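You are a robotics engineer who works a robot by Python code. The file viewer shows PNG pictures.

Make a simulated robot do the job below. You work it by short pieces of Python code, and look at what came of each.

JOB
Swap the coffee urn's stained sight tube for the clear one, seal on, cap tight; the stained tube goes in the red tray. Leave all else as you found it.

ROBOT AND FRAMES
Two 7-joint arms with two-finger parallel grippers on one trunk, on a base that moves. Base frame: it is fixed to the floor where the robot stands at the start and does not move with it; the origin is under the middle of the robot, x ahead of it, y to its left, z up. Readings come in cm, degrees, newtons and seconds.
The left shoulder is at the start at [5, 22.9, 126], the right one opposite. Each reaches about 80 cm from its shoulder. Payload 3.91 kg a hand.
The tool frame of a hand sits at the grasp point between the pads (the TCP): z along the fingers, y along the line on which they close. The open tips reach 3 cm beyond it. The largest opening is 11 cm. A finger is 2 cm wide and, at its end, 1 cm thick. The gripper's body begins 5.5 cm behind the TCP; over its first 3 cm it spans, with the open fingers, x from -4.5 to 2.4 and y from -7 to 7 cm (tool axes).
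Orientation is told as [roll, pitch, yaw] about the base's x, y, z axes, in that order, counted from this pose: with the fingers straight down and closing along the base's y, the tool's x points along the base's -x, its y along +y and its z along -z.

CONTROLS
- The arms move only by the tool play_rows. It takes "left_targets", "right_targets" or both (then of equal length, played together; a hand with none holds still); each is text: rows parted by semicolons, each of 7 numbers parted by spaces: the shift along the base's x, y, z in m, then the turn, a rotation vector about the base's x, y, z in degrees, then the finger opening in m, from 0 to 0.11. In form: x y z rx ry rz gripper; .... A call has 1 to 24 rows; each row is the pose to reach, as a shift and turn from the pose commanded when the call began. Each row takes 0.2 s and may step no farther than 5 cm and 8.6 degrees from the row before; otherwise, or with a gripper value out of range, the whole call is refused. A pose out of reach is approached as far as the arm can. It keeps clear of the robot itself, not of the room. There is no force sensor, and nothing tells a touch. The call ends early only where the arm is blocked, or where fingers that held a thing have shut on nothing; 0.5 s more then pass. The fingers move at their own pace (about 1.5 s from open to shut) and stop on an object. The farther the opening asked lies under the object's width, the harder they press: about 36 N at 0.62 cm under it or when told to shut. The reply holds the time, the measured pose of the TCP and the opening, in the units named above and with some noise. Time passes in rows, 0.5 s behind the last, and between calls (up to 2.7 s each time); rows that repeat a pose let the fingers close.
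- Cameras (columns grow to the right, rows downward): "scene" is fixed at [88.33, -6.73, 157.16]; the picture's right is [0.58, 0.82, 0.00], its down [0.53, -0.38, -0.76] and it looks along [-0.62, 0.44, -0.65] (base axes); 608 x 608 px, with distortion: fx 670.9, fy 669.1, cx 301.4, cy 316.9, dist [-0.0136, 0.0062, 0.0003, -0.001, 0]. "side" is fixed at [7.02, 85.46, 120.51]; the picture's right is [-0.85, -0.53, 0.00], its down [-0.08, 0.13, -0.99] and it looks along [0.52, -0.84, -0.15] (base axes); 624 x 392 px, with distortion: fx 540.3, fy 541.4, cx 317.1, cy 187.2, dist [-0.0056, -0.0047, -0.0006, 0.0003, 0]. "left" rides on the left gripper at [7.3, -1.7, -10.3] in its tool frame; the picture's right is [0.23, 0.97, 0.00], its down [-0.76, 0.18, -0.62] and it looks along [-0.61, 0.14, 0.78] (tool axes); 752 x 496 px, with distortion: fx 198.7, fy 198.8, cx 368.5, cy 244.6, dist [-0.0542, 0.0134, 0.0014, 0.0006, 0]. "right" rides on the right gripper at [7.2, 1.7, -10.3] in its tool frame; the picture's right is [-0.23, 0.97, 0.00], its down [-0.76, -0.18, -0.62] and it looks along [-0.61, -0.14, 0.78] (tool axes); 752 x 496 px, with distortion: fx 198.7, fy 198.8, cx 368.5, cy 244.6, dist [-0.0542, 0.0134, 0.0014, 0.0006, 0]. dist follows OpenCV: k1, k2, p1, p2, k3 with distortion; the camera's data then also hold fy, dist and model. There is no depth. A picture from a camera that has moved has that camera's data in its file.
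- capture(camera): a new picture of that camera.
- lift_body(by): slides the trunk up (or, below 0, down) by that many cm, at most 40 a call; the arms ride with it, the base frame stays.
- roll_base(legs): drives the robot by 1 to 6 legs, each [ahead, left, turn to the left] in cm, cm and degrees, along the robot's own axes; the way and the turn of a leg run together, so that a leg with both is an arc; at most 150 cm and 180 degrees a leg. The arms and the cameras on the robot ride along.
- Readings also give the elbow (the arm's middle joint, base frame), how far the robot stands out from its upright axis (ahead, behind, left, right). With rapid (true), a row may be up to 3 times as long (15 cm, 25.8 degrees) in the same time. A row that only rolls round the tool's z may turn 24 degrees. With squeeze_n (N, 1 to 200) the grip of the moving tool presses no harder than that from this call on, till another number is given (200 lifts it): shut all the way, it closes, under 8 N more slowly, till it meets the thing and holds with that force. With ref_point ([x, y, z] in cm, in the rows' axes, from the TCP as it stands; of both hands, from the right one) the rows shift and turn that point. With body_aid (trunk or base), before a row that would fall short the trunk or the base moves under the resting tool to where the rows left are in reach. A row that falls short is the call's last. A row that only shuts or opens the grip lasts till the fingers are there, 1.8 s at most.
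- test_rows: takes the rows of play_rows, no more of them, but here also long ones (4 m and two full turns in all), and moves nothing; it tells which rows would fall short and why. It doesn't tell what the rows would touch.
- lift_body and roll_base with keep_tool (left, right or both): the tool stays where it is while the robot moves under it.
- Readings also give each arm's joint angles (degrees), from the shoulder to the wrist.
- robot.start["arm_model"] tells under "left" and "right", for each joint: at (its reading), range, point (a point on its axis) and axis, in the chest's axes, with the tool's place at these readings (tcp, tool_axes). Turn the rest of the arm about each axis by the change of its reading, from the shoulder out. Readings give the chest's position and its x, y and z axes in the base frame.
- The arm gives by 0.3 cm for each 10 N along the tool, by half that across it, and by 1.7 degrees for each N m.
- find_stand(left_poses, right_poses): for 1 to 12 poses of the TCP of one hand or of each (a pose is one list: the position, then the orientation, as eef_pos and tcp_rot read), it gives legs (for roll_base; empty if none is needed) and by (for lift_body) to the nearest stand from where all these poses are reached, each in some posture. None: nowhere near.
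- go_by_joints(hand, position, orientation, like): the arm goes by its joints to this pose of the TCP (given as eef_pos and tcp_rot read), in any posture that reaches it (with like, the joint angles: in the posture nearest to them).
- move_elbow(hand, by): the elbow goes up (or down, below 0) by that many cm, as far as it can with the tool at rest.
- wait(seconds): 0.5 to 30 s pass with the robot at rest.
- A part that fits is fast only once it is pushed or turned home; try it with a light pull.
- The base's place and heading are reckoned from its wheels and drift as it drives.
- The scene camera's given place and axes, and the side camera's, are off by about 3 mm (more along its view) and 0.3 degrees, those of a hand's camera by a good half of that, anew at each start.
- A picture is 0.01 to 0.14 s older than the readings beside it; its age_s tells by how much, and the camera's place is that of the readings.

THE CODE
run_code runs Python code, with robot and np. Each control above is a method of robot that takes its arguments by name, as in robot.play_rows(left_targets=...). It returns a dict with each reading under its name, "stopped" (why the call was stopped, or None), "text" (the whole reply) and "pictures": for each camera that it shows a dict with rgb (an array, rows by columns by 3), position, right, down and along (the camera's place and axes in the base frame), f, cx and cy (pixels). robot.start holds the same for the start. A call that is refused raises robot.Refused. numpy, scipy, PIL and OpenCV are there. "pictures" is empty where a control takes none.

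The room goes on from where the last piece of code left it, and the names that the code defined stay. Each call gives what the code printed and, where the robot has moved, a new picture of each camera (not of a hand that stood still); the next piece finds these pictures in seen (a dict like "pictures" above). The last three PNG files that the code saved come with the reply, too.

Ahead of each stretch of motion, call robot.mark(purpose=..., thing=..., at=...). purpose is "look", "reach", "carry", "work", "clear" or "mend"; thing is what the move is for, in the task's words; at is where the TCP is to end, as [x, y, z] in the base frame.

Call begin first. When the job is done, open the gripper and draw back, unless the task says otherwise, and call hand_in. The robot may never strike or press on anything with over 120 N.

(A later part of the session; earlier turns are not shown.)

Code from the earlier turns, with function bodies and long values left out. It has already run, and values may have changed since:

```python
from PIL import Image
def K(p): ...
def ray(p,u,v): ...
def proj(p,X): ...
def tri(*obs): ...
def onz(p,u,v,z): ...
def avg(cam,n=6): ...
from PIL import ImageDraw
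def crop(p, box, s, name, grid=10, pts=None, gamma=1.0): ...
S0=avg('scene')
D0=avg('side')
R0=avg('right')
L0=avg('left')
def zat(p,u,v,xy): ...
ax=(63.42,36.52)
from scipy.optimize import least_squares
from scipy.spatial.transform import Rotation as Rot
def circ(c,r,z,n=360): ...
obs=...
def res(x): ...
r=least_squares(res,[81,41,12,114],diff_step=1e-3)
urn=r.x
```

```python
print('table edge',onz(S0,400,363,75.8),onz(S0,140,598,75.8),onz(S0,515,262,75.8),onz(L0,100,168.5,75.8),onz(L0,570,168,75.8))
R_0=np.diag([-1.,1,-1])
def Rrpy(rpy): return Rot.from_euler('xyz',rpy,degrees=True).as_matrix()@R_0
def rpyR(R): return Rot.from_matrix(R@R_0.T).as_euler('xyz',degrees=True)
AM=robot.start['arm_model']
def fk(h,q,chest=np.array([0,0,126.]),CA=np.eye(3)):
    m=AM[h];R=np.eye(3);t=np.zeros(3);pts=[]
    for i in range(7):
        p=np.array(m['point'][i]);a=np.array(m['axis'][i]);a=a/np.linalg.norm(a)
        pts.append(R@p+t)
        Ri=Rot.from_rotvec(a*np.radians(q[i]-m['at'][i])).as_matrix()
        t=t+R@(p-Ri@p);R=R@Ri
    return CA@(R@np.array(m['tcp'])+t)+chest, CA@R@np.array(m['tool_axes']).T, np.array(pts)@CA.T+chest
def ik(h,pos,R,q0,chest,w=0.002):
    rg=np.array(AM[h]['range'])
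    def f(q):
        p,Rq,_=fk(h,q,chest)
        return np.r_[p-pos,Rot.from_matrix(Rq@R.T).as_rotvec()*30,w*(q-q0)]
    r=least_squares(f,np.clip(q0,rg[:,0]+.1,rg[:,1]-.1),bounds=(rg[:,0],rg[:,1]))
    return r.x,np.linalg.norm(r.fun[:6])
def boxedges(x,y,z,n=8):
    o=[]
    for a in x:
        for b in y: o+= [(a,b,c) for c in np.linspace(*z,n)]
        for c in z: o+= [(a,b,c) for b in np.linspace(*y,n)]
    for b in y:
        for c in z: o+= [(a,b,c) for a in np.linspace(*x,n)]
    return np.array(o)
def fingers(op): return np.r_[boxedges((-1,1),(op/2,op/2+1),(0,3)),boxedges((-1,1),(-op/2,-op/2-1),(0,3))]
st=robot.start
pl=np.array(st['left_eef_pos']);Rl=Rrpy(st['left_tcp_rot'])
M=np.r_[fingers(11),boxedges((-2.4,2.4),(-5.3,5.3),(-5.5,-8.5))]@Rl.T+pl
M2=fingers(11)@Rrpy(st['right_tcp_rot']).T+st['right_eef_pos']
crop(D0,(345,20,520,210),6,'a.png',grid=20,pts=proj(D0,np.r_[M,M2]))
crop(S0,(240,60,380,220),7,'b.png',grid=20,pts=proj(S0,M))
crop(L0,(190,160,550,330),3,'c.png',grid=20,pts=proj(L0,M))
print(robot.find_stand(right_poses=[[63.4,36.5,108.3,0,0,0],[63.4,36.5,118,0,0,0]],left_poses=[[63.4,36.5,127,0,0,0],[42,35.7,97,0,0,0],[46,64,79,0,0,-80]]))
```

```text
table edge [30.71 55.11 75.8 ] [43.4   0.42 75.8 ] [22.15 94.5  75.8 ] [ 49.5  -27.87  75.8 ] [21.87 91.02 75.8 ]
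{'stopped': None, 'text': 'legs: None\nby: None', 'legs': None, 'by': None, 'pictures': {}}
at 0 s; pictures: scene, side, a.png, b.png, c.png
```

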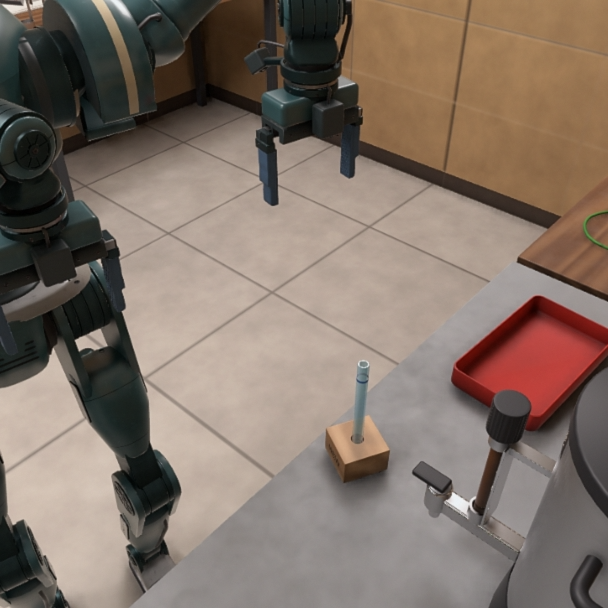

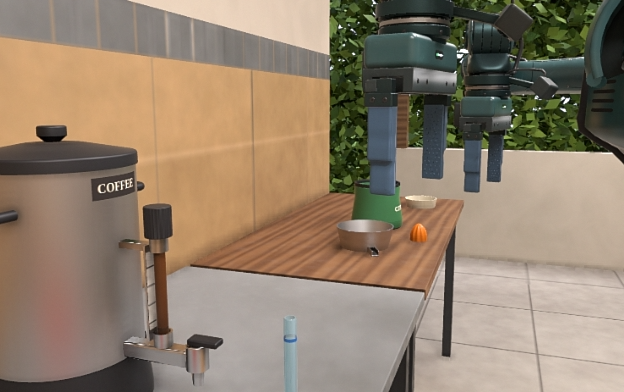

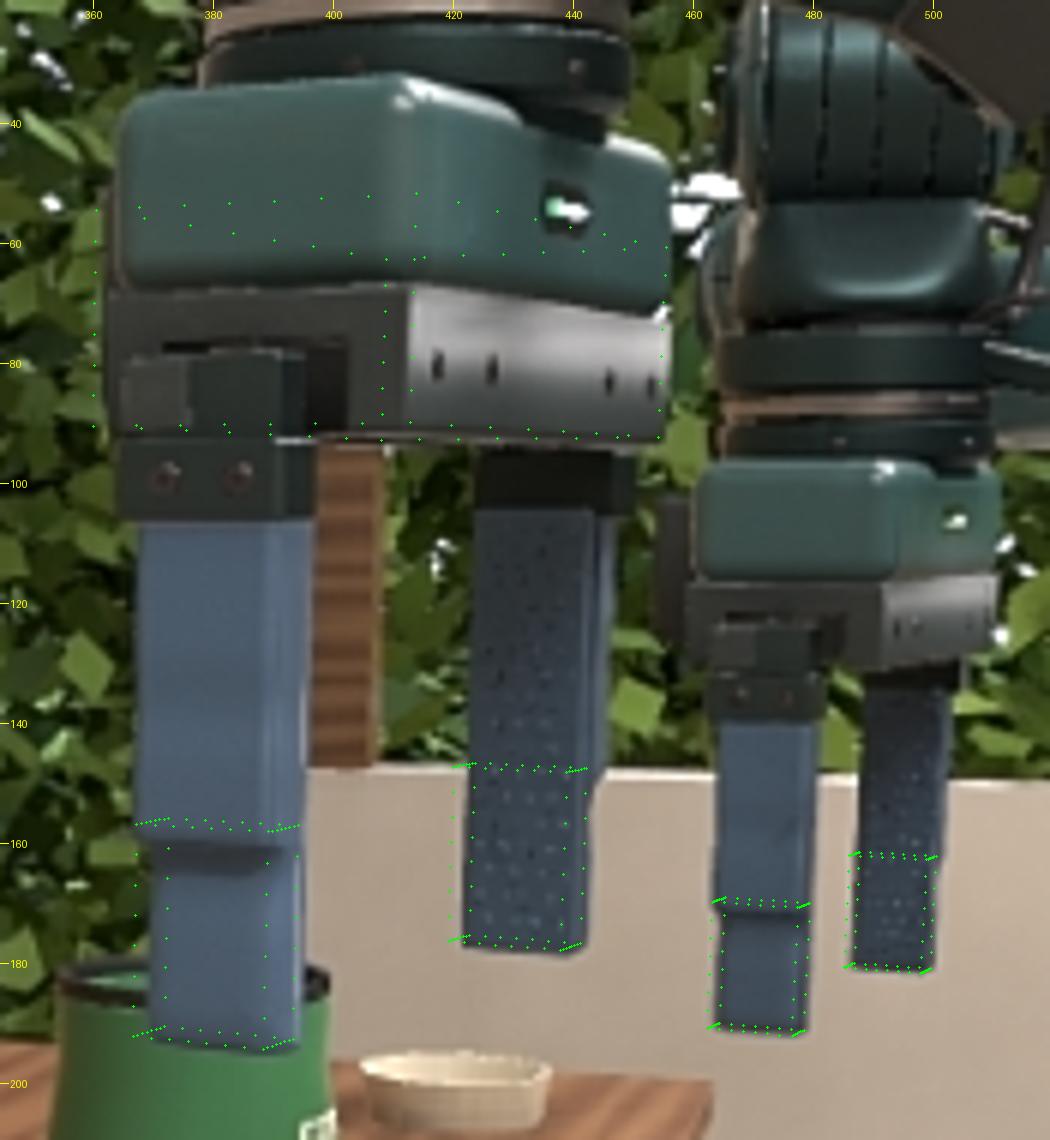

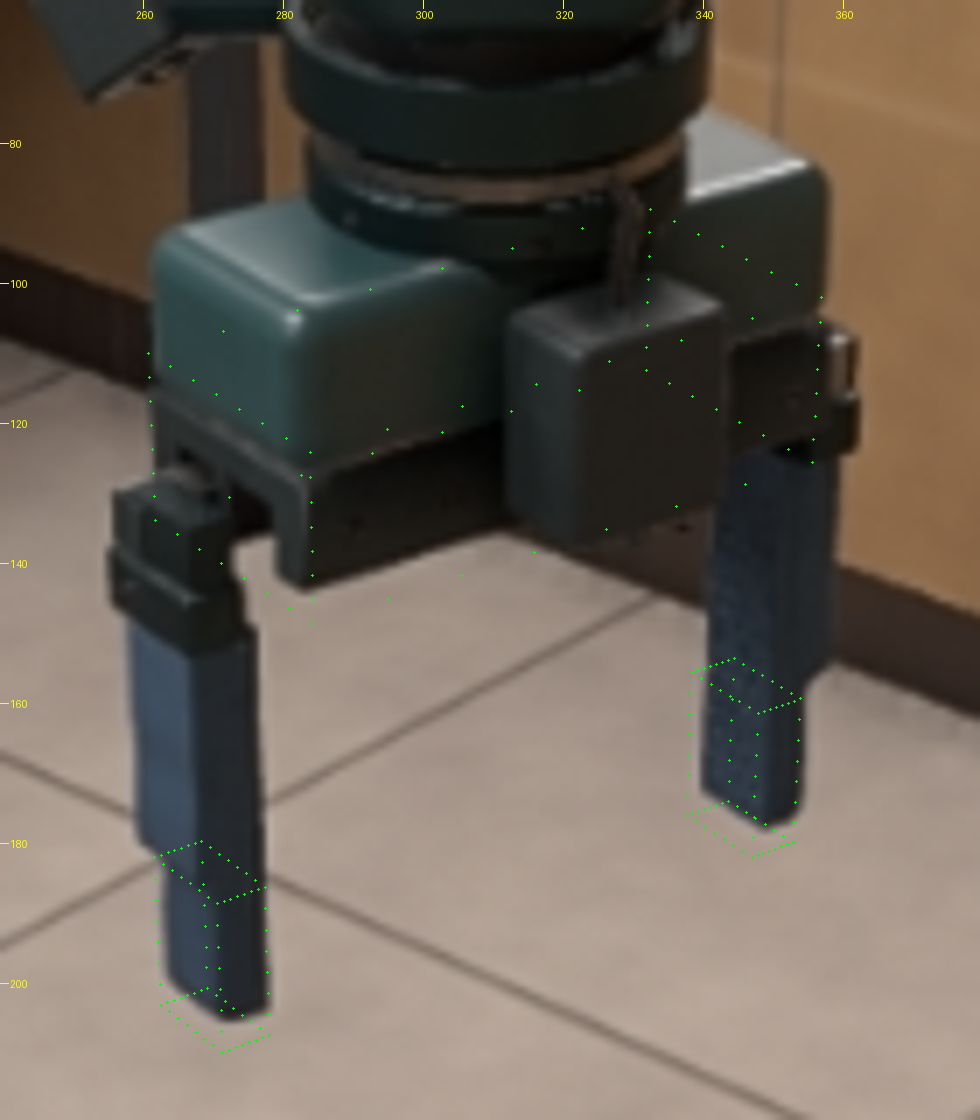

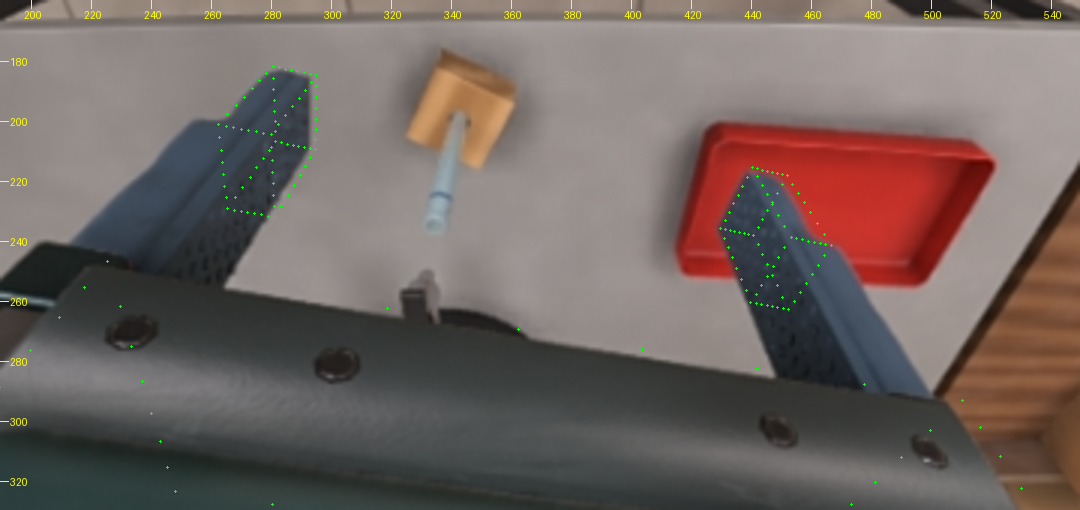

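```python
def Rz(a): return Rot.from_euler('z',a,degrees=True).as_matrix()
def ikw(h,pos,R,q0,base=(12.2,25.3),hd=13,cz=126):
    C=Rz(hd);q,e=ik(h,C.T@(np.array(pos,float)-[*base,0]),C.T@R,np.array(q0,float),np.array([0,0,cz]))
    el=fk(h,q,np.array([*base,cz]),C)[2][3]
    return q.round(0),round(e,2),el.round(0)
qL=st['left_joint angles'];qR=st['right_joint angles']
print('R cap',ikw('right',[63.4,36.5,108.3],Rrpy([0,0,13]),qR))
print('R park',ikw('right',[52,8,112],Rrpy([0,0,13]),qR))
print('L gauge',ikw('left',[63.4,36.5,108],Rrpy([0,0,13]),qL))
print('L high',ikw('left',[63.4,36.5,127],Rrpy([0,0,13]),qL))
print('L spare',ikw('left',[42,35.7,97],Rrpy([0,0,13]),qL))
print('L tray',ikw('left',[46.5,63,80],Rrpy([0,0,-80]),qL))
print('L table',ikw('left',[50,48,79.5],Rrpy([0,0,13]),qL))
for yaw in (-15,-45,-70):
  for z in (105,124):
    print('L side',yaw,z,ikw('left',[62,37.5,z],Rrpy([0,-90,yaw]),qL))
print(Rrpy([0,-90,-45]).round(2))
```

```text
R cap (array([  88.,    9.,  -84.,   69.,  -94.,   94., -120.]), np.float64(0.0), array([ 53.,   8., 125.]))
R park (array([  86.,   67.,  -74.,  128.,  -84.,  100., -119.]), np.float64(0.0), array([ 42., -20., 126.]))
L gauge (array([-66., 147.,  65., 103., 107., -63.,  64.]), np.float64(13.5), array([ 33.,  69., 136.]))
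L high (array([-66., 147.,  89.,  94., 110., -87.,  63.]), np.float64(13.26), array([ 33.,  69., 137.]))
L spare (array([-66., 147.,  51., 132.,  88., -51.,  93.]), np.float64(9.03), array([ 33.,  70., 136.]))
L tray (array([ 40.,  50., -70.,  90.,  59., -70., -54.]), np.float64(0.0), array([ 21.,  74., 110.]))
L table (array([ 39.,  29., -69.,  87.,  47., -81.,  53.]), np.float64(0.0), array([ 27.,  66., 105.]))
L side -15 105 (array([  4.,   1., -26., 109.,   5., -23.,  -1.]), np.float64(0.0), array([16., 49., 95.]))
L side -15 124 (array([ 46.,  22., -48., 123.,   0., -58.,  45.]), np.float64(0.0), array([ 31.,  64., 107.]))
L side -45 105 (array([ 24.,  26., -40., 100.,  93., -20., -56.]), np.float64(0.0), array([ 22.,  64., 101.]))
L side -45 124 (array([ 49.,  32., -42., 114.,  61., -31.,   2.]), np.float64(0.0), array([ 29.,  69., 109.]))
L side -70 105 (array([ 31.,  19., -31.,  82., 114., -57., -78.]), np.float64(0.0), array([ 26.,  61., 101.]))
L side -70 124 (array([ 50.,  24., -33.,  95., 110., -53., -47.]), np.float64(0.0), array([ 32.,  65., 109.]))
[[-0.    0.71  0.71]
 [ 0.    0.71 -0.71]
 [-1.    0.   -0.  ]]
at 0 s; pictures: none, as the robot has not moved
```

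```python
qL2=[85,20,-80,80,90,-90,90]
print('L gauge',ikw('left',[63.4,36.5,108],Rrpy([0,0,13]),qL2))
print('L high',ikw('left',[63.4,36.5,127],Rrpy([0,0,13]),qL2))
print('L spare',ikw('left',[42,35.7,97],Rrpy([0,0,13]),qL2))
print('L ready',ikw('left',[48,62,120],Rrpy([0,0,13]),qL2))
print('L ready',ikw('left',[48,62,120],Rrpy([0,0,13]),qL))
print('L table',ikw('left',[50,48,79.5],Rrpy([0,0,13]),qL2))
print('R table',ikw('right',[52,22,79.5],Rrpy([0,0,13]),qR))
print('R spare',ikw('right',[42,35.7,97],Rrpy([0,0,13]),qR))
```

```text
L gauge (array([ 88.,   7., -85.,  68.,  87., -94.,  61.]), np.float64(0.0), array([ 42.,  57., 125.]))
L high (array([ 106.,    0.,  -76.,   52.,   95., -111.,   55.]), np.float64(0.0), array([ 41.,  54., 135.]))
L spare (array([ 75.,  23., -95., 119.,  72., -87.,  97.]), np.float64(0.0), array([ 37.,  65., 118.]))
L ready (array([  94.,   57.,  -72.,  104.,   98., -111.,   50.]), np.float64(0.0), array([ 24.,  77., 128.]))
L ready (array([-24., 147.,  20., 104., 139., -67.,  27.]), np.float64(0.0), array([ 20.,  67., 149.]))
L table (array([  62.,   31., -102.,   87.,   65.,  -64.,   65.]), np.float64(0.0), array([ 32.,  68., 113.]))
R table (array([  63.,   31., -107.,   95., -119.,   63., -105.]), np.float64(0.0), array([ 49.,  -4., 113.]))
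R spare (array([  76.,   10.,  -96.,  109., -106.,   87.,  -80.]), np.float64(0.0), array([ 52.,   7., 118.]))
at 0 s; pictures: none, as the robot has not moved
```

```python
robot.mark(purpose="reach",thing="cap",at=[39.1,35.7,111.3])
r=robot.roll_base(legs=[[15.0,23.8,13]])
print(r['text'])
```

```text
time: 2.9
left_eef_pos: [29.0, 69.1, 116.17]
left_tcp_rot: [0.2, -0.1, 13.3]
left_opening: 11.01
left_joint angles: [33.7, 116.8, -25.4, 133.3, 113.6, -82.9, 28.4]
left_elbow: [-0.3, 75.44, 138.27]
right_eef_pos: [39.12, 36.31, 111.31]
right_tcp_rot: [0.0, 0.1, 13.3]
right_opening: 11.0
right_joint angles: [88.1, 6.7, -80.2, 115.1, -87.6, 99.4, -71.5]
right_elbow: [52.95, 10.29, 125.07]
trunk travel left (down, up): [-48.0, 2.3]
robot x, y, heading: [11.86, 25.67, 13.6]
stands out: [41.6, 29.5, 58.1, 30.8]
chest position: [12.29, 25.68, 125.99]
chest axes: [[0.973, 0.2309, 0.0002], [-0.2309, 0.973, 0.0004], [-0.0001, -0.0004, 1.0]]
at 3 s; pictures: scene, right, left, side
```

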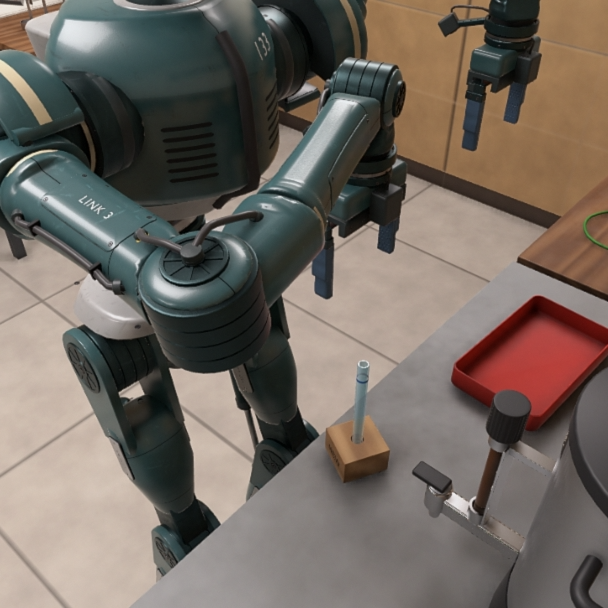

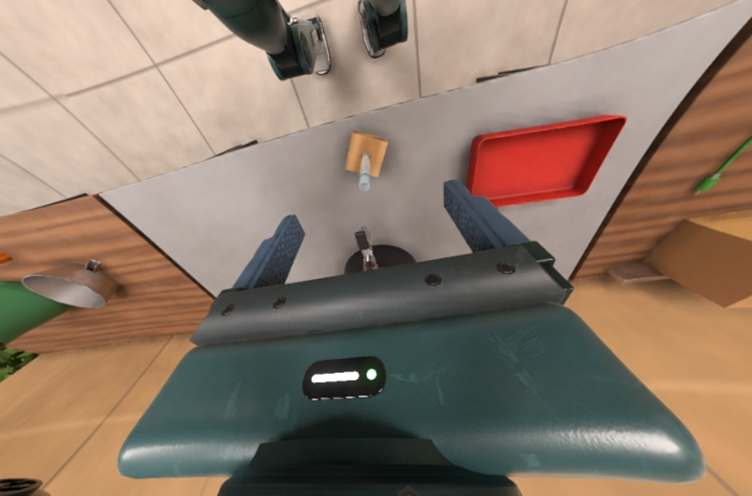

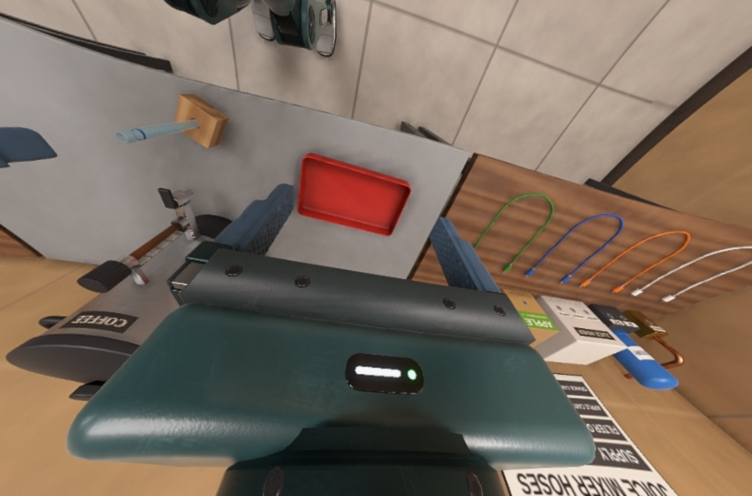

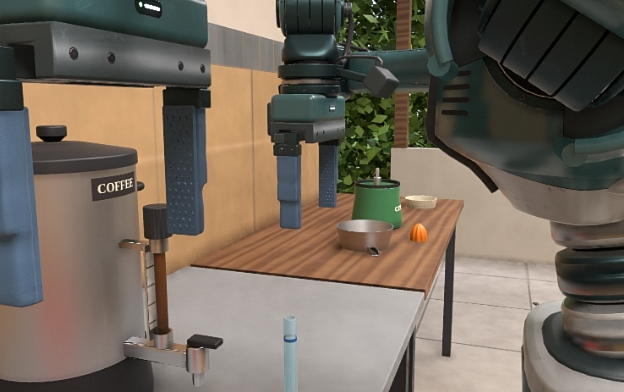

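```python
def state(n=6):
    rs=[robot.capture(camera='side') for i in range(n)]
    return rs
c=robot.capture(camera='side');print(c['text'],c.keys())
S1=avg('scene');D1=avg('side');R1=avg('right');L1=avg('left')
KP=np.array([[42.04,35.68,95.58],[37.81,33.23,80.32],[39.52,39.96,80.33],[46.37,38.19,80.43],[44.61,31.41,80.44],[63.42,36.52,106.99],[63.38,36.42,89.22]])
crop(R1,(330,120,410,280),7,'a.png',pts=proj(R1,KP))
crop(L1,(60,80,240,310),5,'b.png',pts=proj(L1,KP))
print(proj(R1,KP).round(1),proj(L1,KP).round(1))
```

```text
taken dict_keys(['stopped', 'text', 'taken', 'pictures'])
[[363.5 185.7]
 [351.7 132.2]
 [387.5 142.3]
 [377.2 177.6]
 [344.3 169.1]
 [368.9 344.5]
 [368.3 265.5]] [[117.8 134.4]
 [178.3  91.6]
 [216.1 118.6]
 [206.3 147.3]
 [170.9 124.1]
 [ 89.3 286.1]
 [174.6 224.9]]
at 3 s; pictures: a.png, b.png
```

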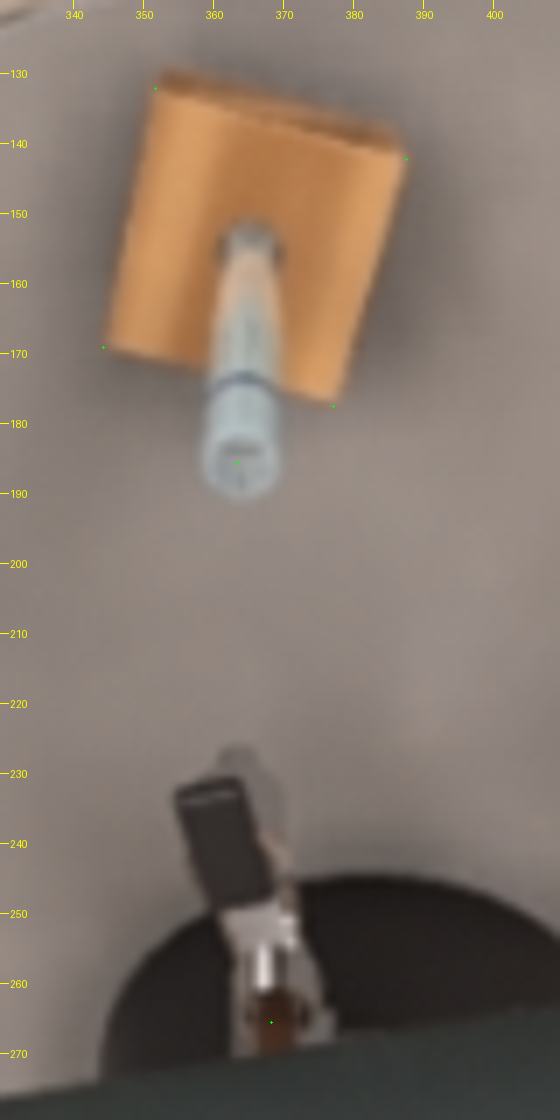

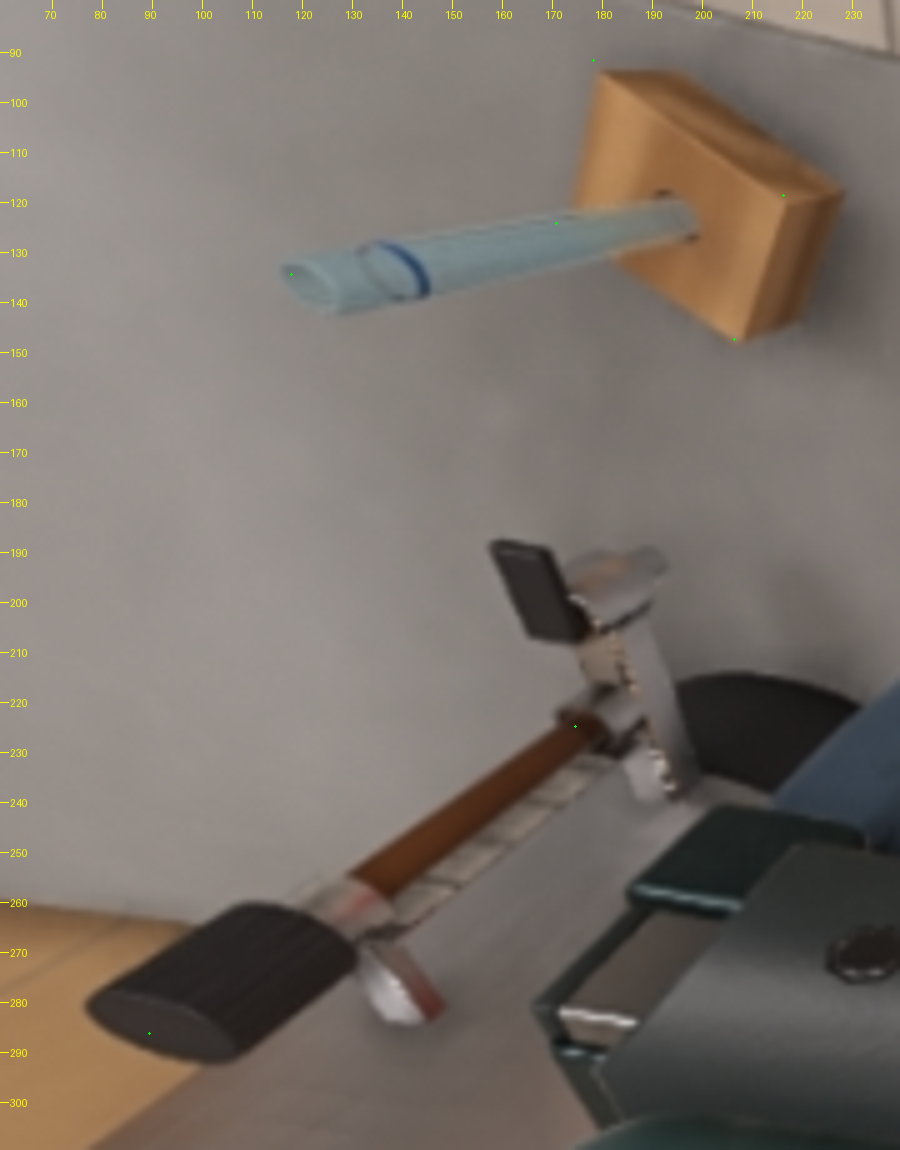

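```python
cmd={'right':dict(p=np.array([39.11,36.30,111.30]),R=Rrpy([0,0,13.33]),g=11.),
     'left':dict(p=np.array([29.04,69.12,116.1]),R=Rrpy([0.1,-0.07,13.33]),g=11.)}
def rows_text(h,poses):
    c=cmd[h];out=[]
    for p,R,g in poses:
        d=(np.array(p)-c['p'])/100;rv=Rot.from_matrix(R@c['R'].T).as_rotvec(degrees=True)
        out.append(' '.join(f'{x:.5f}' for x in [*d,*rv,g/100]))
    return '; '.join(out)
log=[]
def play(test=False,quiet=False,**kw):
    a={};hs={}
    for k,v in kw.items():
        if k in('left','right'): a[k+'_targets']=rows_text(k,v);hs[k]=v
        else:a[k]=v
    if test:
        r=robot.test_rows(**{k:v for k,v in a.items() if k.endswith('targets')});print(r['text']);return r
    r=robot.play_rows(**a);log.append(r)
    for h,v in hs.items():
        cmd[h]=dict(p=np.array(v[-1][0],float),R=v[-1][1].copy(),g=v[-1][2])
        print(h,'cmd',cmd[h]['p'].round(2),rpyR(cmd[h]['R']).round(1),'| meas',r[h+'_eef_pos'],r[h+'_tcp_rot'],'open',r[h+'_opening'],'q',r[h+'_joint angles'],'elbow',r[h+'_elbow'])
    print('t',r['time'],'stopped',r['stopped'],'chest',r['chest position'])
    if r['stopped']: print(r['text'])
    return r
def ss(t): t=np.clip(t,0,1);return t*t*(3-2*t)
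def trap(t,a=0.2):
    t=float(np.clip(t,0,1));v=1/(1-a)
    return v*t*t/(2*a) if t<a else (1-v*(1-t)**2/(2*a) if t>1-a else v*(t-a/2))
p0=cmd['right']['p'];p1=np.array([63.4,36.6,112.0])
path=[]
for i in range(1,25):
    t=i/24;s=ss(t)
    p=p0+(p1-p0)*s;p[2]+=3.5*np.sin(np.pi*t)**2*(0.5+t)
    path.append((p,Rrpy([0,0,13.33-283.33*trap(t)]),11-5.6*ss(t*2)))
play(test=True,right=path)
```

```text
right hand would fall short: row 15, 16, 17, 18, 19, 20, 21, 22, 23, 24 (row 15: joint 7 at its end (1 is at the shoulder); short by 0.6 cm and 105.0 degrees; another posture of the arm reaches the last pose; with body_aid the robot looks for a place from which the rows are in reach)
at 3 s; pictures: scene, side
```

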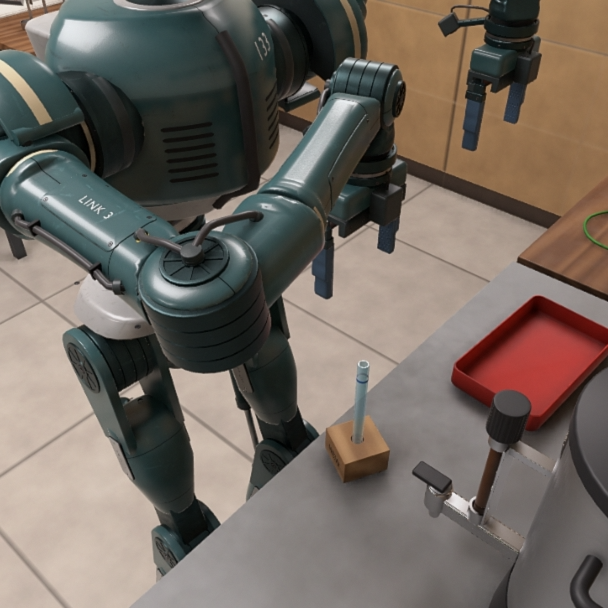

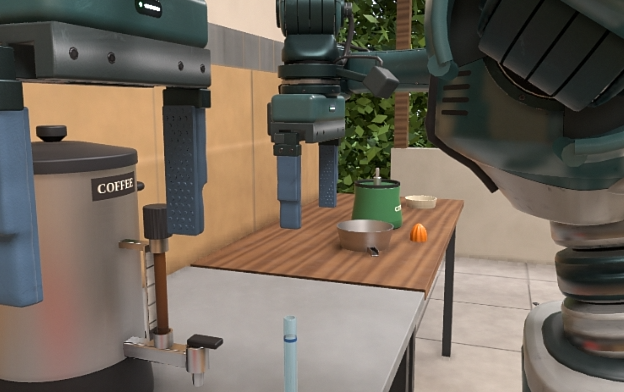

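```python
def rows_text(h,poses):
    c=cmd[h];out=[];prev=np.zeros(3)
    for p,R,g in poses:
        d=(np.array(p)-c['p'])/100;rv=Rot.from_matrix(R@c['R'].T).as_rotvec(degrees=True)
        n=np.linalg.norm(rv)
        if n>1e-6:
            alt=rv*(n-360)/n
            if np.linalg.norm(alt-prev)<np.linalg.norm(rv-prev): rv=alt
        prev=rv
        out.append(' '.join(f'{x:.5f}' for x in [*d,*rv,g/100]))
    return '; '.join(out)
r=play(test=True,right=path)
```

```text
every row is in reach
at 3 s; pictures: scene, side
```

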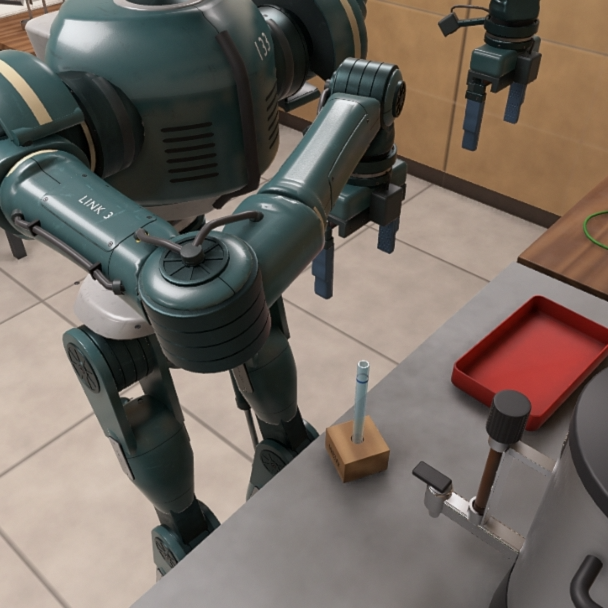

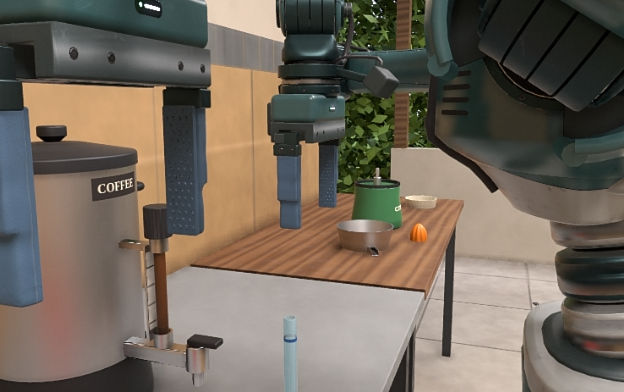

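```python
robot.mark(purpose="reach",thing="cap",at=list(p1))
r=play(right=path,rapid=True)
robot.mark(purpose="reach",thing="stained sight tube",at=[46,62,118])
try:
    r=robot.go_by_joints(hand='left',position=[46,62,118],orientation=[0,0,13.3],like=[94,55,-72,104,98,-107,50])
    print(r['text'])
    cmd['left']=dict(p=np.array([46,62,118.]),R=Rrpy([0,0,13.3]),g=11.)
except robot.Refused as e: print('refused',e)
```

```text
right cmd [ 63.4  36.6 112. ] [ 0.  0. 90.] | meas [63.29, 36.73, 112.06] [0.2, -0.2, 90.1] open 5.47 q [96.3, 9.9, -90.3, 70.0, -84.2, 92.7, 163.7] elbow [53.01, 8.36, 129.44]
t 7.9 stopped None chest [12.12, 25.69, 125.9]
time: 10.5
left_eef_pos: [46.14, 62.05, 118.13]
left_tcp_rot: [0.1, 0.2, 13.4]
left_opening: 11.01
left_joint angles: [89.8, 59.1, -69.4, 110.3, 97.2, -109.3, 52.4]
left_elbow: [23.13, 78.33, 126.76]
right_eef_pos: [63.31, 36.8, 112.13]
right_tcp_rot: [0.1, -0.2, 90.2]
right_opening: 5.47
right_joint angles: [96.5, 9.9, -91.2, 70.2, -83.8, 91.9, 163.5]
right_elbow: [53.14, 8.41, 129.88]
trunk travel left (down, up): [-48.0, 2.3]
robot x, y, heading: [11.87, 25.71, 13.7]
stands out: [58.3, 29.5, 55.4, 32.4]
chest position: [12.16, 25.77, 126.37]
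chest axes: [[0.9729, 0.231, 0.0], [-0.231, 0.9729, 0.0], [0.0, 0.0, 1.0]]
at 10 s; pictures: scene, right, left, side
```

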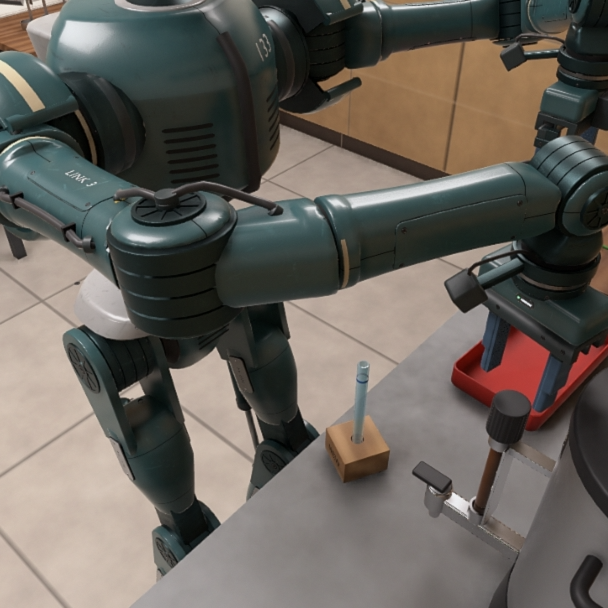

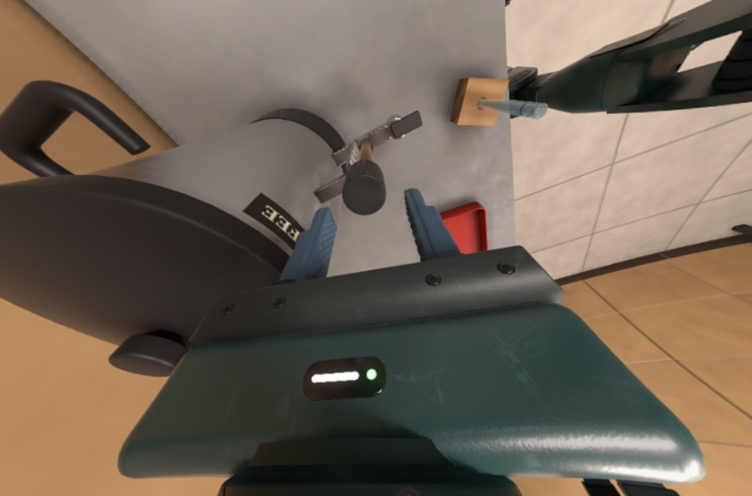

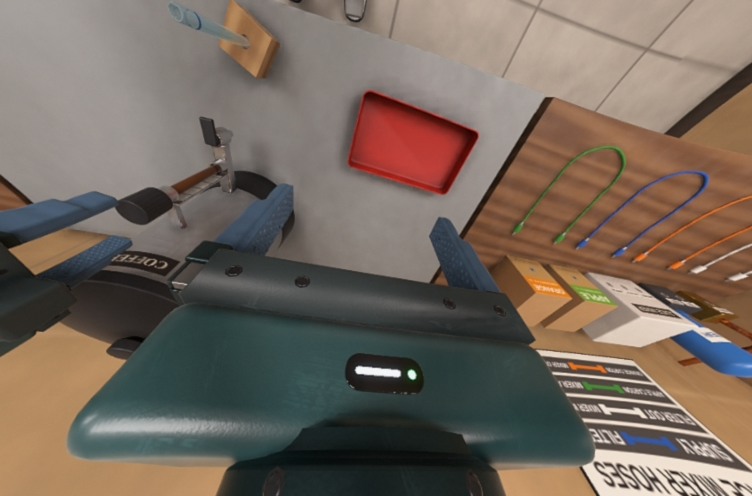

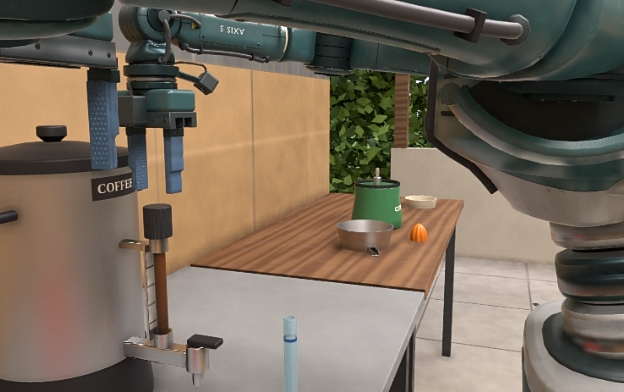

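```python
S2=avg('scene');D2=avg('side');R2=avg('right',10);L2=avg('left')
def camR(p):
    M=np.stack([p['right'],p['down'],p['along']],1);U,_,V=np.linalg.svd(M);return U@V
# mount (given) from the start
mount={}
for h,p,T,Rm in (('right',R0,np.array([28.53,4.13,111.31]),np.array(AM['right']['tool_axes']).T),('left',L0,np.array([26.35,38.4,116.08]),np.array(AM['left']['tool_axes']).T)):
    mount[h]=(Rm.T@(p['position']-T),Rm.T@camR(p));print(h,mount[h][0].round(2),mount[h][1].T.round(3))
def toolpose(h,p):
    R=camR(p)@mount[h][1].T;return p['position']-R@mount[h][0],R
T,Rt=toolpose('right',R2);print(T.round(2),rpyR(Rt).round(2))
def fingers(op): return np.r_[boxedges((-1,1),(op/2,op/2+1),(0,3)),boxedges((-1,1),(-op/2,-op/2-1),(0,3))]
M=np.r_[fingers(5.47)@Rt.T+T,circ(ax,1.85,107,40),circ(ax,1.85,102.8,40)]
crop(S2,(465,300,590,455),7,'a.png',pts=proj(S2,M))
crop(D2,(120,150,200,255),10,'b.png',pts=proj(D2,M))
crop(R2,(300,130,450,250),7,'c.png',pts=proj(R2,M))
```

```text
right [  7.34   1.65 -10.25] [[-0.228  0.974  0.   ]
 [-0.761 -0.178 -0.623]
 [-0.607 -0.142  0.782]]
left [  7.23  -1.65 -10.36] [[ 0.228  0.974 -0.   ]
 [-0.761  0.178 -0.623]
 [-0.607  0.142  0.782]]
[ 63.3   37.01 112.27] [ 0.18 -0.25 90.16]
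at 10 s; pictures: a.png, b.png, c.png
```

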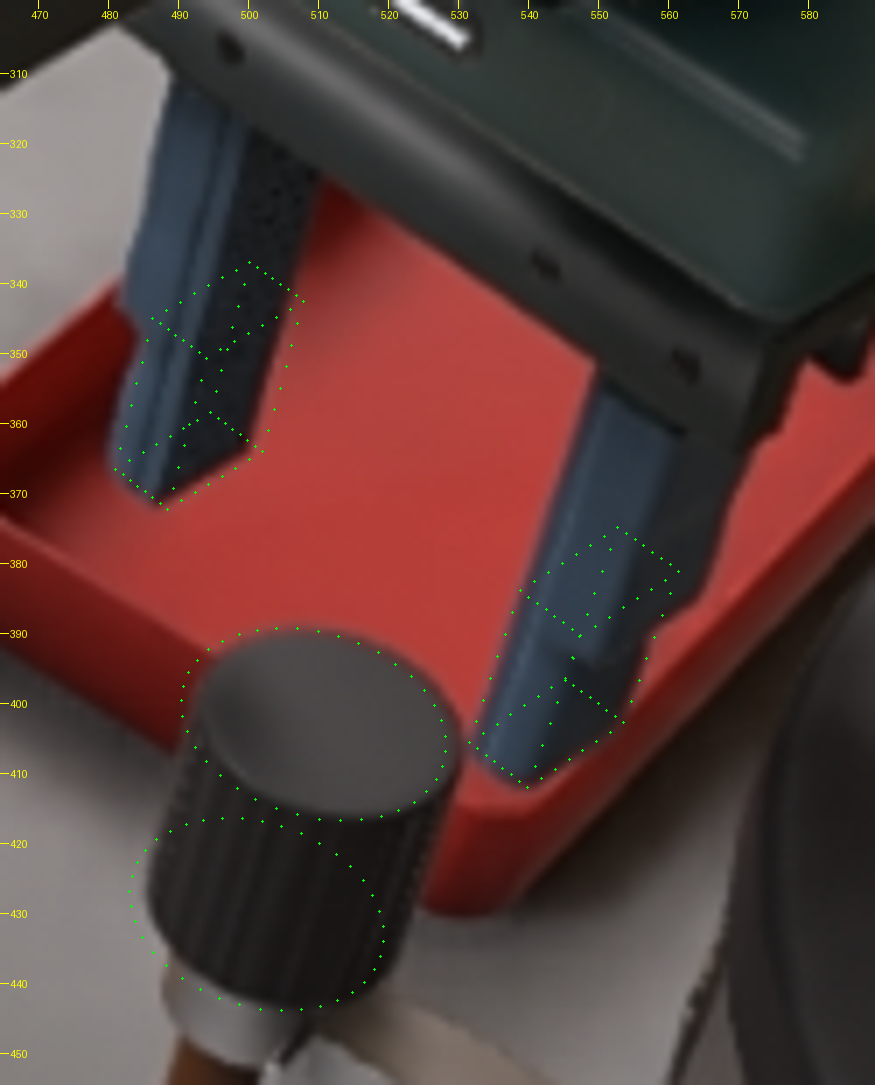

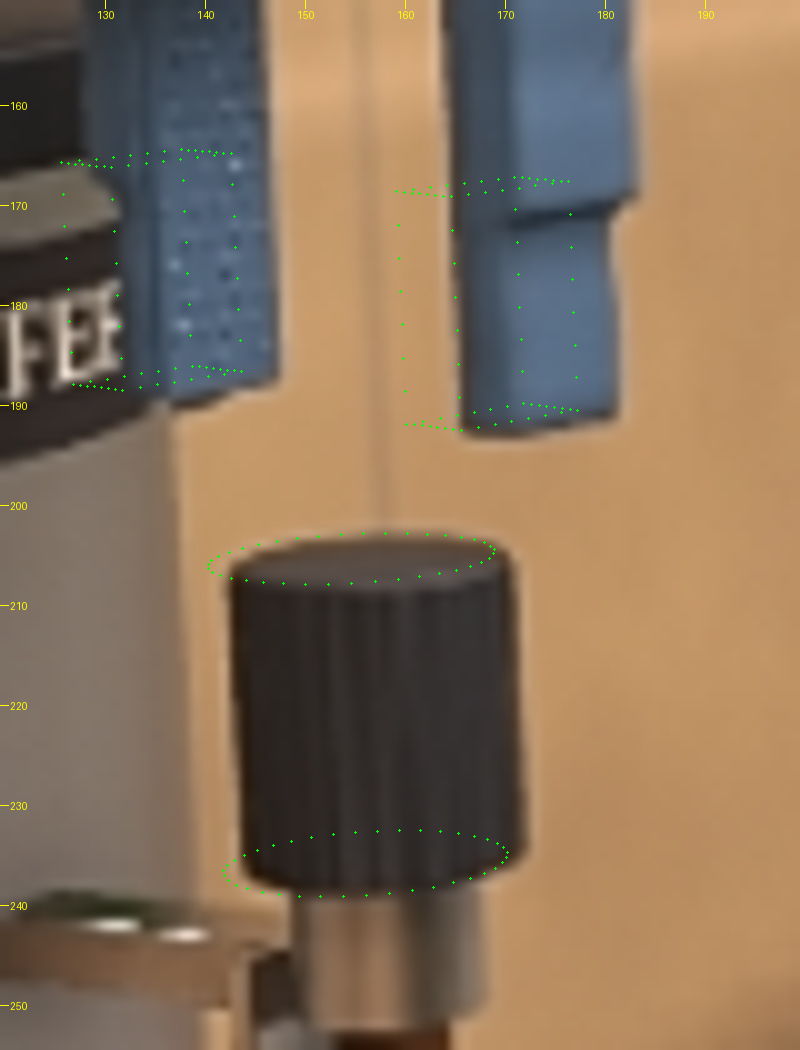

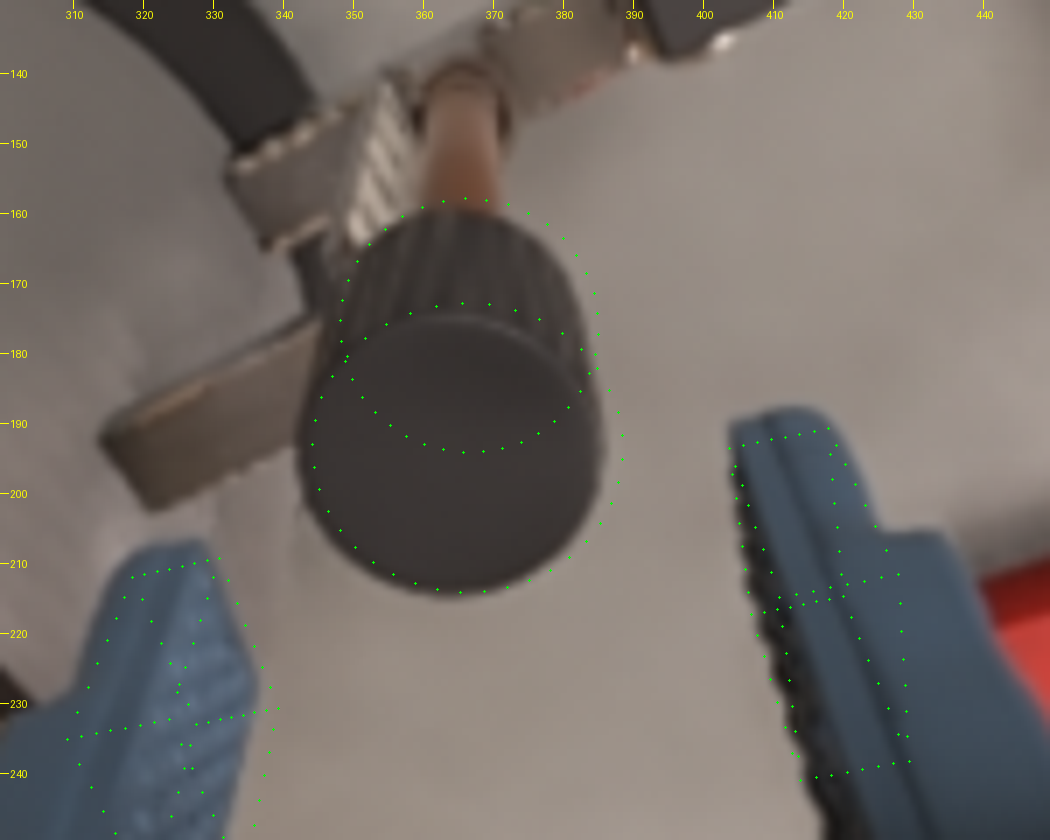

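```python
for i in range(6):
    c=robot.capture(camera='right');p=c['pictures']['right'];print(p['position'],p['along'],p['age_s'],c['taken'])
print(seen['right']['position'],seen['right']['along'])
print(log[-1]['pictures'].keys())
for k,p in log[-1]['pictures'].items(): print(k,p['position'],p['along'])
for rr in (st,log[-1],r):
  for h in ('left','right'):
    p,Rm,_=fk(h,rr[h+'_joint angles'],np.array(rr['chest position']),np.array(rr['chest axes']).T)
    print(h,p.round(2),rpyR(Rm).round(2),rr[h+'_eef_pos'],rr[h+'_tcp_rot'])
```

```text
[ 61.7   29.62 122.49] [ 0.1382  0.6108 -0.7796] 0.067 
[ 61.7   29.62 122.49] [ 0.1382  0.6108 -0.7796] 0.067 
[ 61.7   29.62 122.49] [ 0.1382  0.6108 -0.7796] 0.067 
[ 61.7   29.62 122.49] [ 0.1382  0.6108 -0.7796] 0.067 
[ 61.7   29.62 122.49] [ 0.1382  0.6108 -0.7796] 0.067 
[ 61.7   29.62 122.49] [ 0.1382  0.6108 -0.7796] 0.067 
[ 61.7   29.62 122.49] [ 0.1382  0.6108 -0.7796]
dict_keys([])
left [ 26.38  38.41 116.13] [0.07 0.01 0.03] [26.42, 38.44, 116.08] [0.1, -0.1, 0.1]
right [ 28.59   4.16 111.4 ] [ 0.06  0.05 -0.07] [28.62, 4.12, 111.3] [0.0, 0.0, 0.0]
left [ 28.86  69.14 116.01] [ 0.15  0.   13.35] [29.1, 69.11, 116.02] [0.2, -0.1, 13.4]
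right [ 63.24  36.62 111.96] [ 0.18 -0.22 89.88] [63.29, 36.73, 112.06] [0.2, -0.2, 90.1]
left [ 46.04  61.98 118.09] [ 0.16  0.05 13.37] [46.14, 62.05, 118.13] [0.1, 0.2, 13.4]
right [ 63.24  36.75 112.13] [ 8.00e-02 -2.30e-01  9.02e+01] [63.31, 36.8, 112.13] [0.1, -0.2, 90.2]
at 10 s; pictures: none, as the robot has not moved
```

```python
def multi(items,name):
    ims=[]
    for it in items:
        crop(*it[:3],'/tmp/_t.png',**(it[3] if len(it)>3 else {}));ims.append(Image.open('/tmp/_t.png').copy())
    W=sum(i.width+4 for i in ims);H=max(i.height for i in ims);o=Image.new('RGB',(W,H));x=0
    for i in ims:o.paste(i,(x,0));x+=i.width+4
    o.save(name)
multi([(R0,(205,205,315,325),6,dict(gamma=.7)),(R0,(420,170,540,290),6,dict(gamma=.7))],'a.png')
multi([(L0,(205,175,315,295),6,dict(gamma=.7)),(L0,(415,205,525,325),6,dict(gamma=.7))],'b.png')
crop(D1,(0,20,230,320),4,'c.png',gamma=.7)
```

```text
at 10 s; pictures: _t.png, b.png, c.png
```

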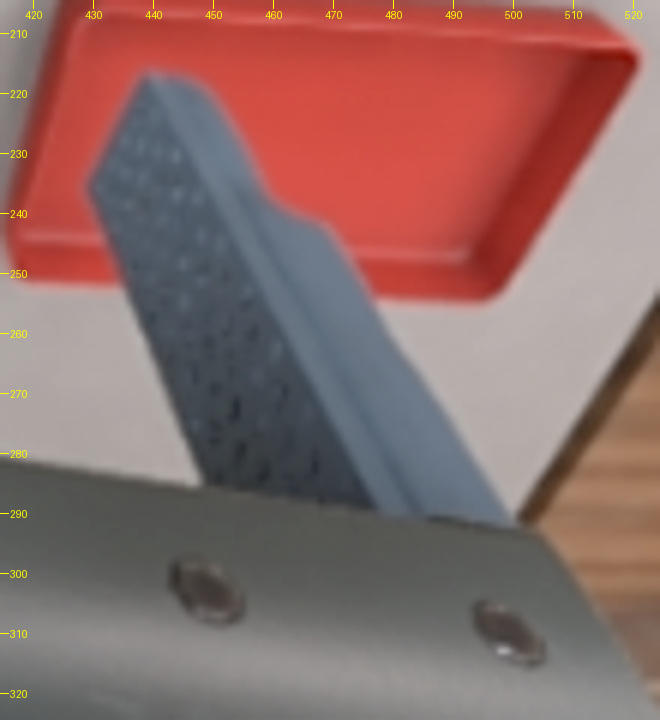

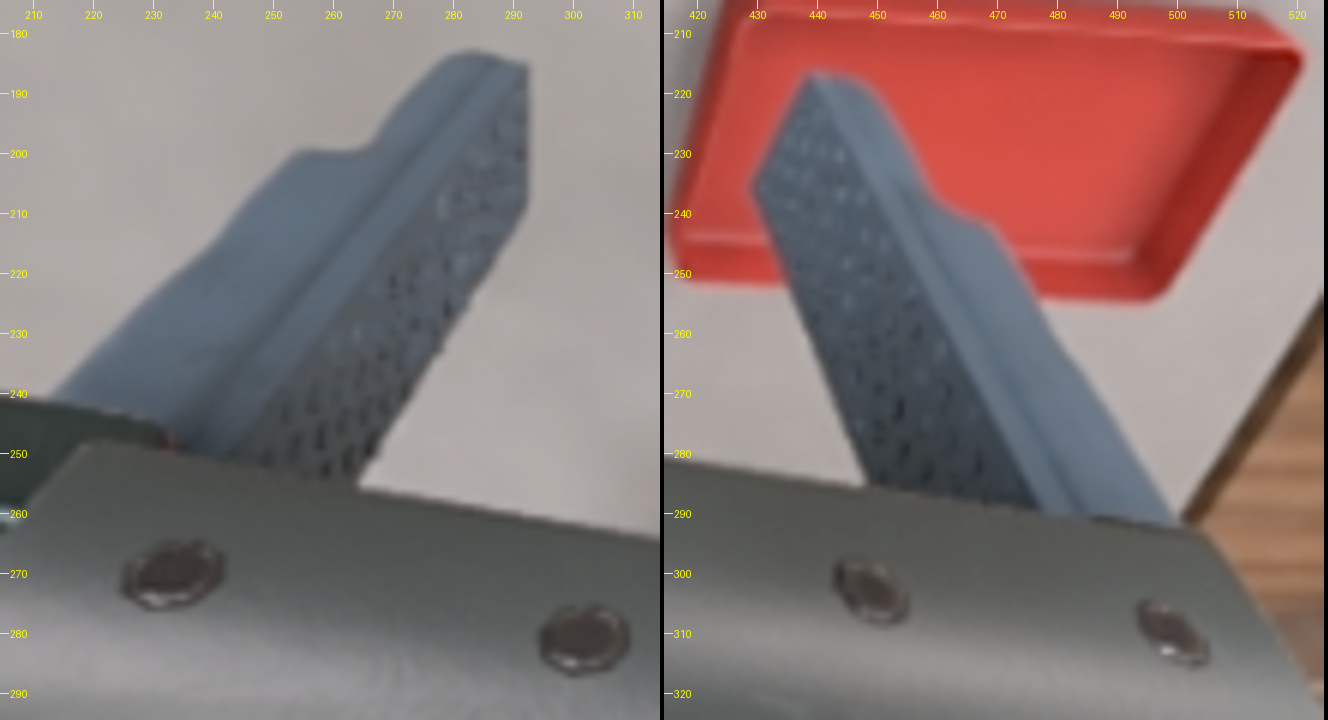

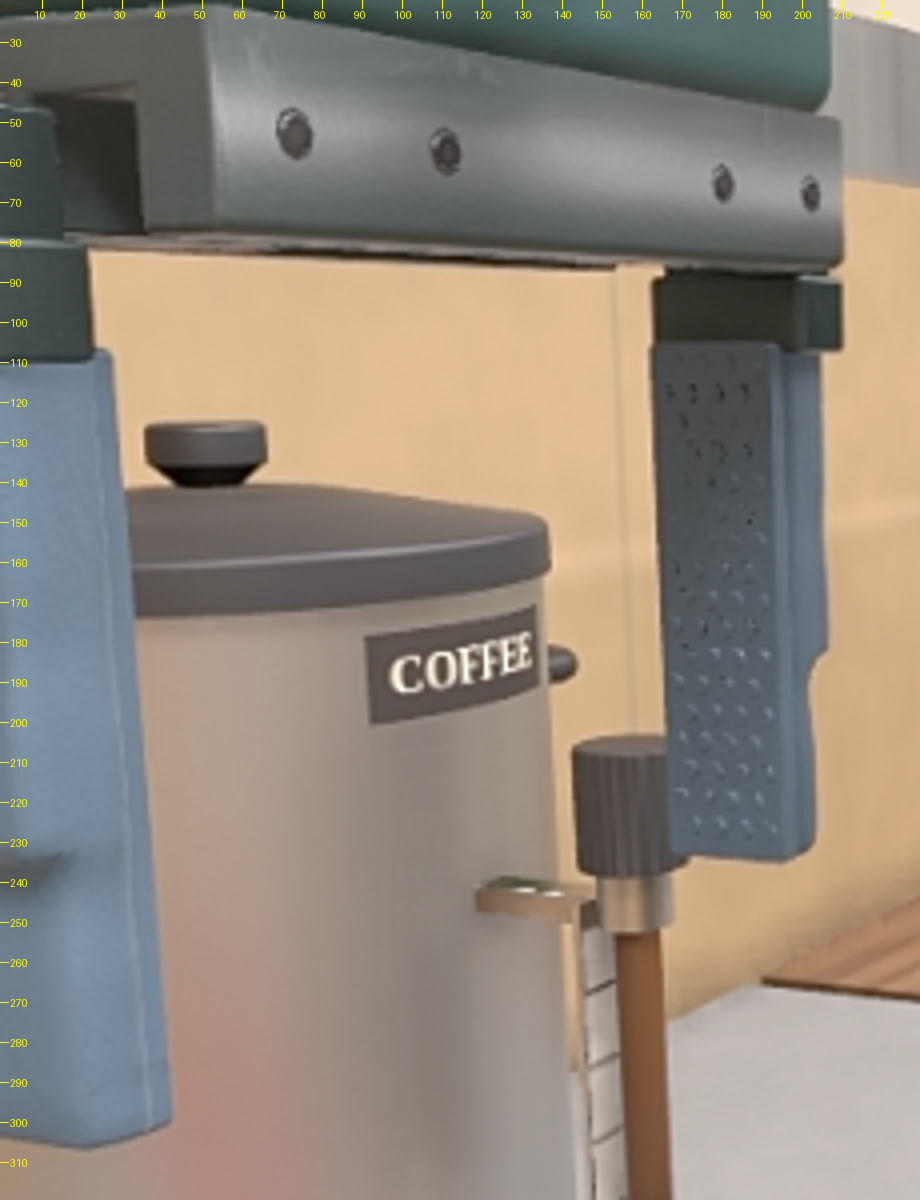

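```python
def cropim(p, box, s, grid=10, pts=None, gamma=1.0):
    a=p['rgb']
    if gamma!=1: a=(255*(a/255.)**gamma).astype(np.uint8)
    im = Image.fromarray(a).crop(box)
    im = im.resize((im.width*s, im.height*s), Image.BICUBIC)
    d=ImageDraw.Draw(im)
    if grid:
        for u in range((box[0]//grid+1)*grid,box[2],grid):
            x=(u-box[0]+.5)*s; d.line([x,0,x,8],fill=(255,255,0)); d.text((x-8,9),str(u),fill=(255,255,0))
        for v in range((box[1]//grid+1)*grid,box[3],grid):
            y=(v-box[1]+.5)*s; d.line([0,y,8,y],fill=(255,255,0)); d.text((10,y-5),str(v),fill=(255,255,0))
    if pts is not None:
        for u,v in pts:
            x=(u-box[0]+.5)*s;y=(v-box[1]+.5)*s; d.ellipse([x-1,y-1,x+1,y+1],fill=(0,255,0))
    return im
def multi(items,name):
    ims=[cropim(*it[:3],**(it[3] if len(it)>3 else {})) for it in items]
    W=sum(i.width+4 for i in ims);H=max(i.height for i in ims);o=Image.new('RGB',(W,H));x=0
    for i in ims:o.paste(i,(x,0));x+=i.width+4
    o.save(name)
multi([(R0,(205,205,315,325),6,dict(gamma=.7)),(R0,(420,170,540,290),6,dict(gamma=.7))],'a.png')
multi([(L2,(60,100,250,280),6,dict(gamma=.7))],'b.png')
multi([(L2,(160,0,290,85),5,dict(gamma=.8)),(R2,(440,65,560,135),6,dict(gamma=.8))],'c.png')
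```

```text
at 10 s; pictures: a.png, b.png, c.png
```

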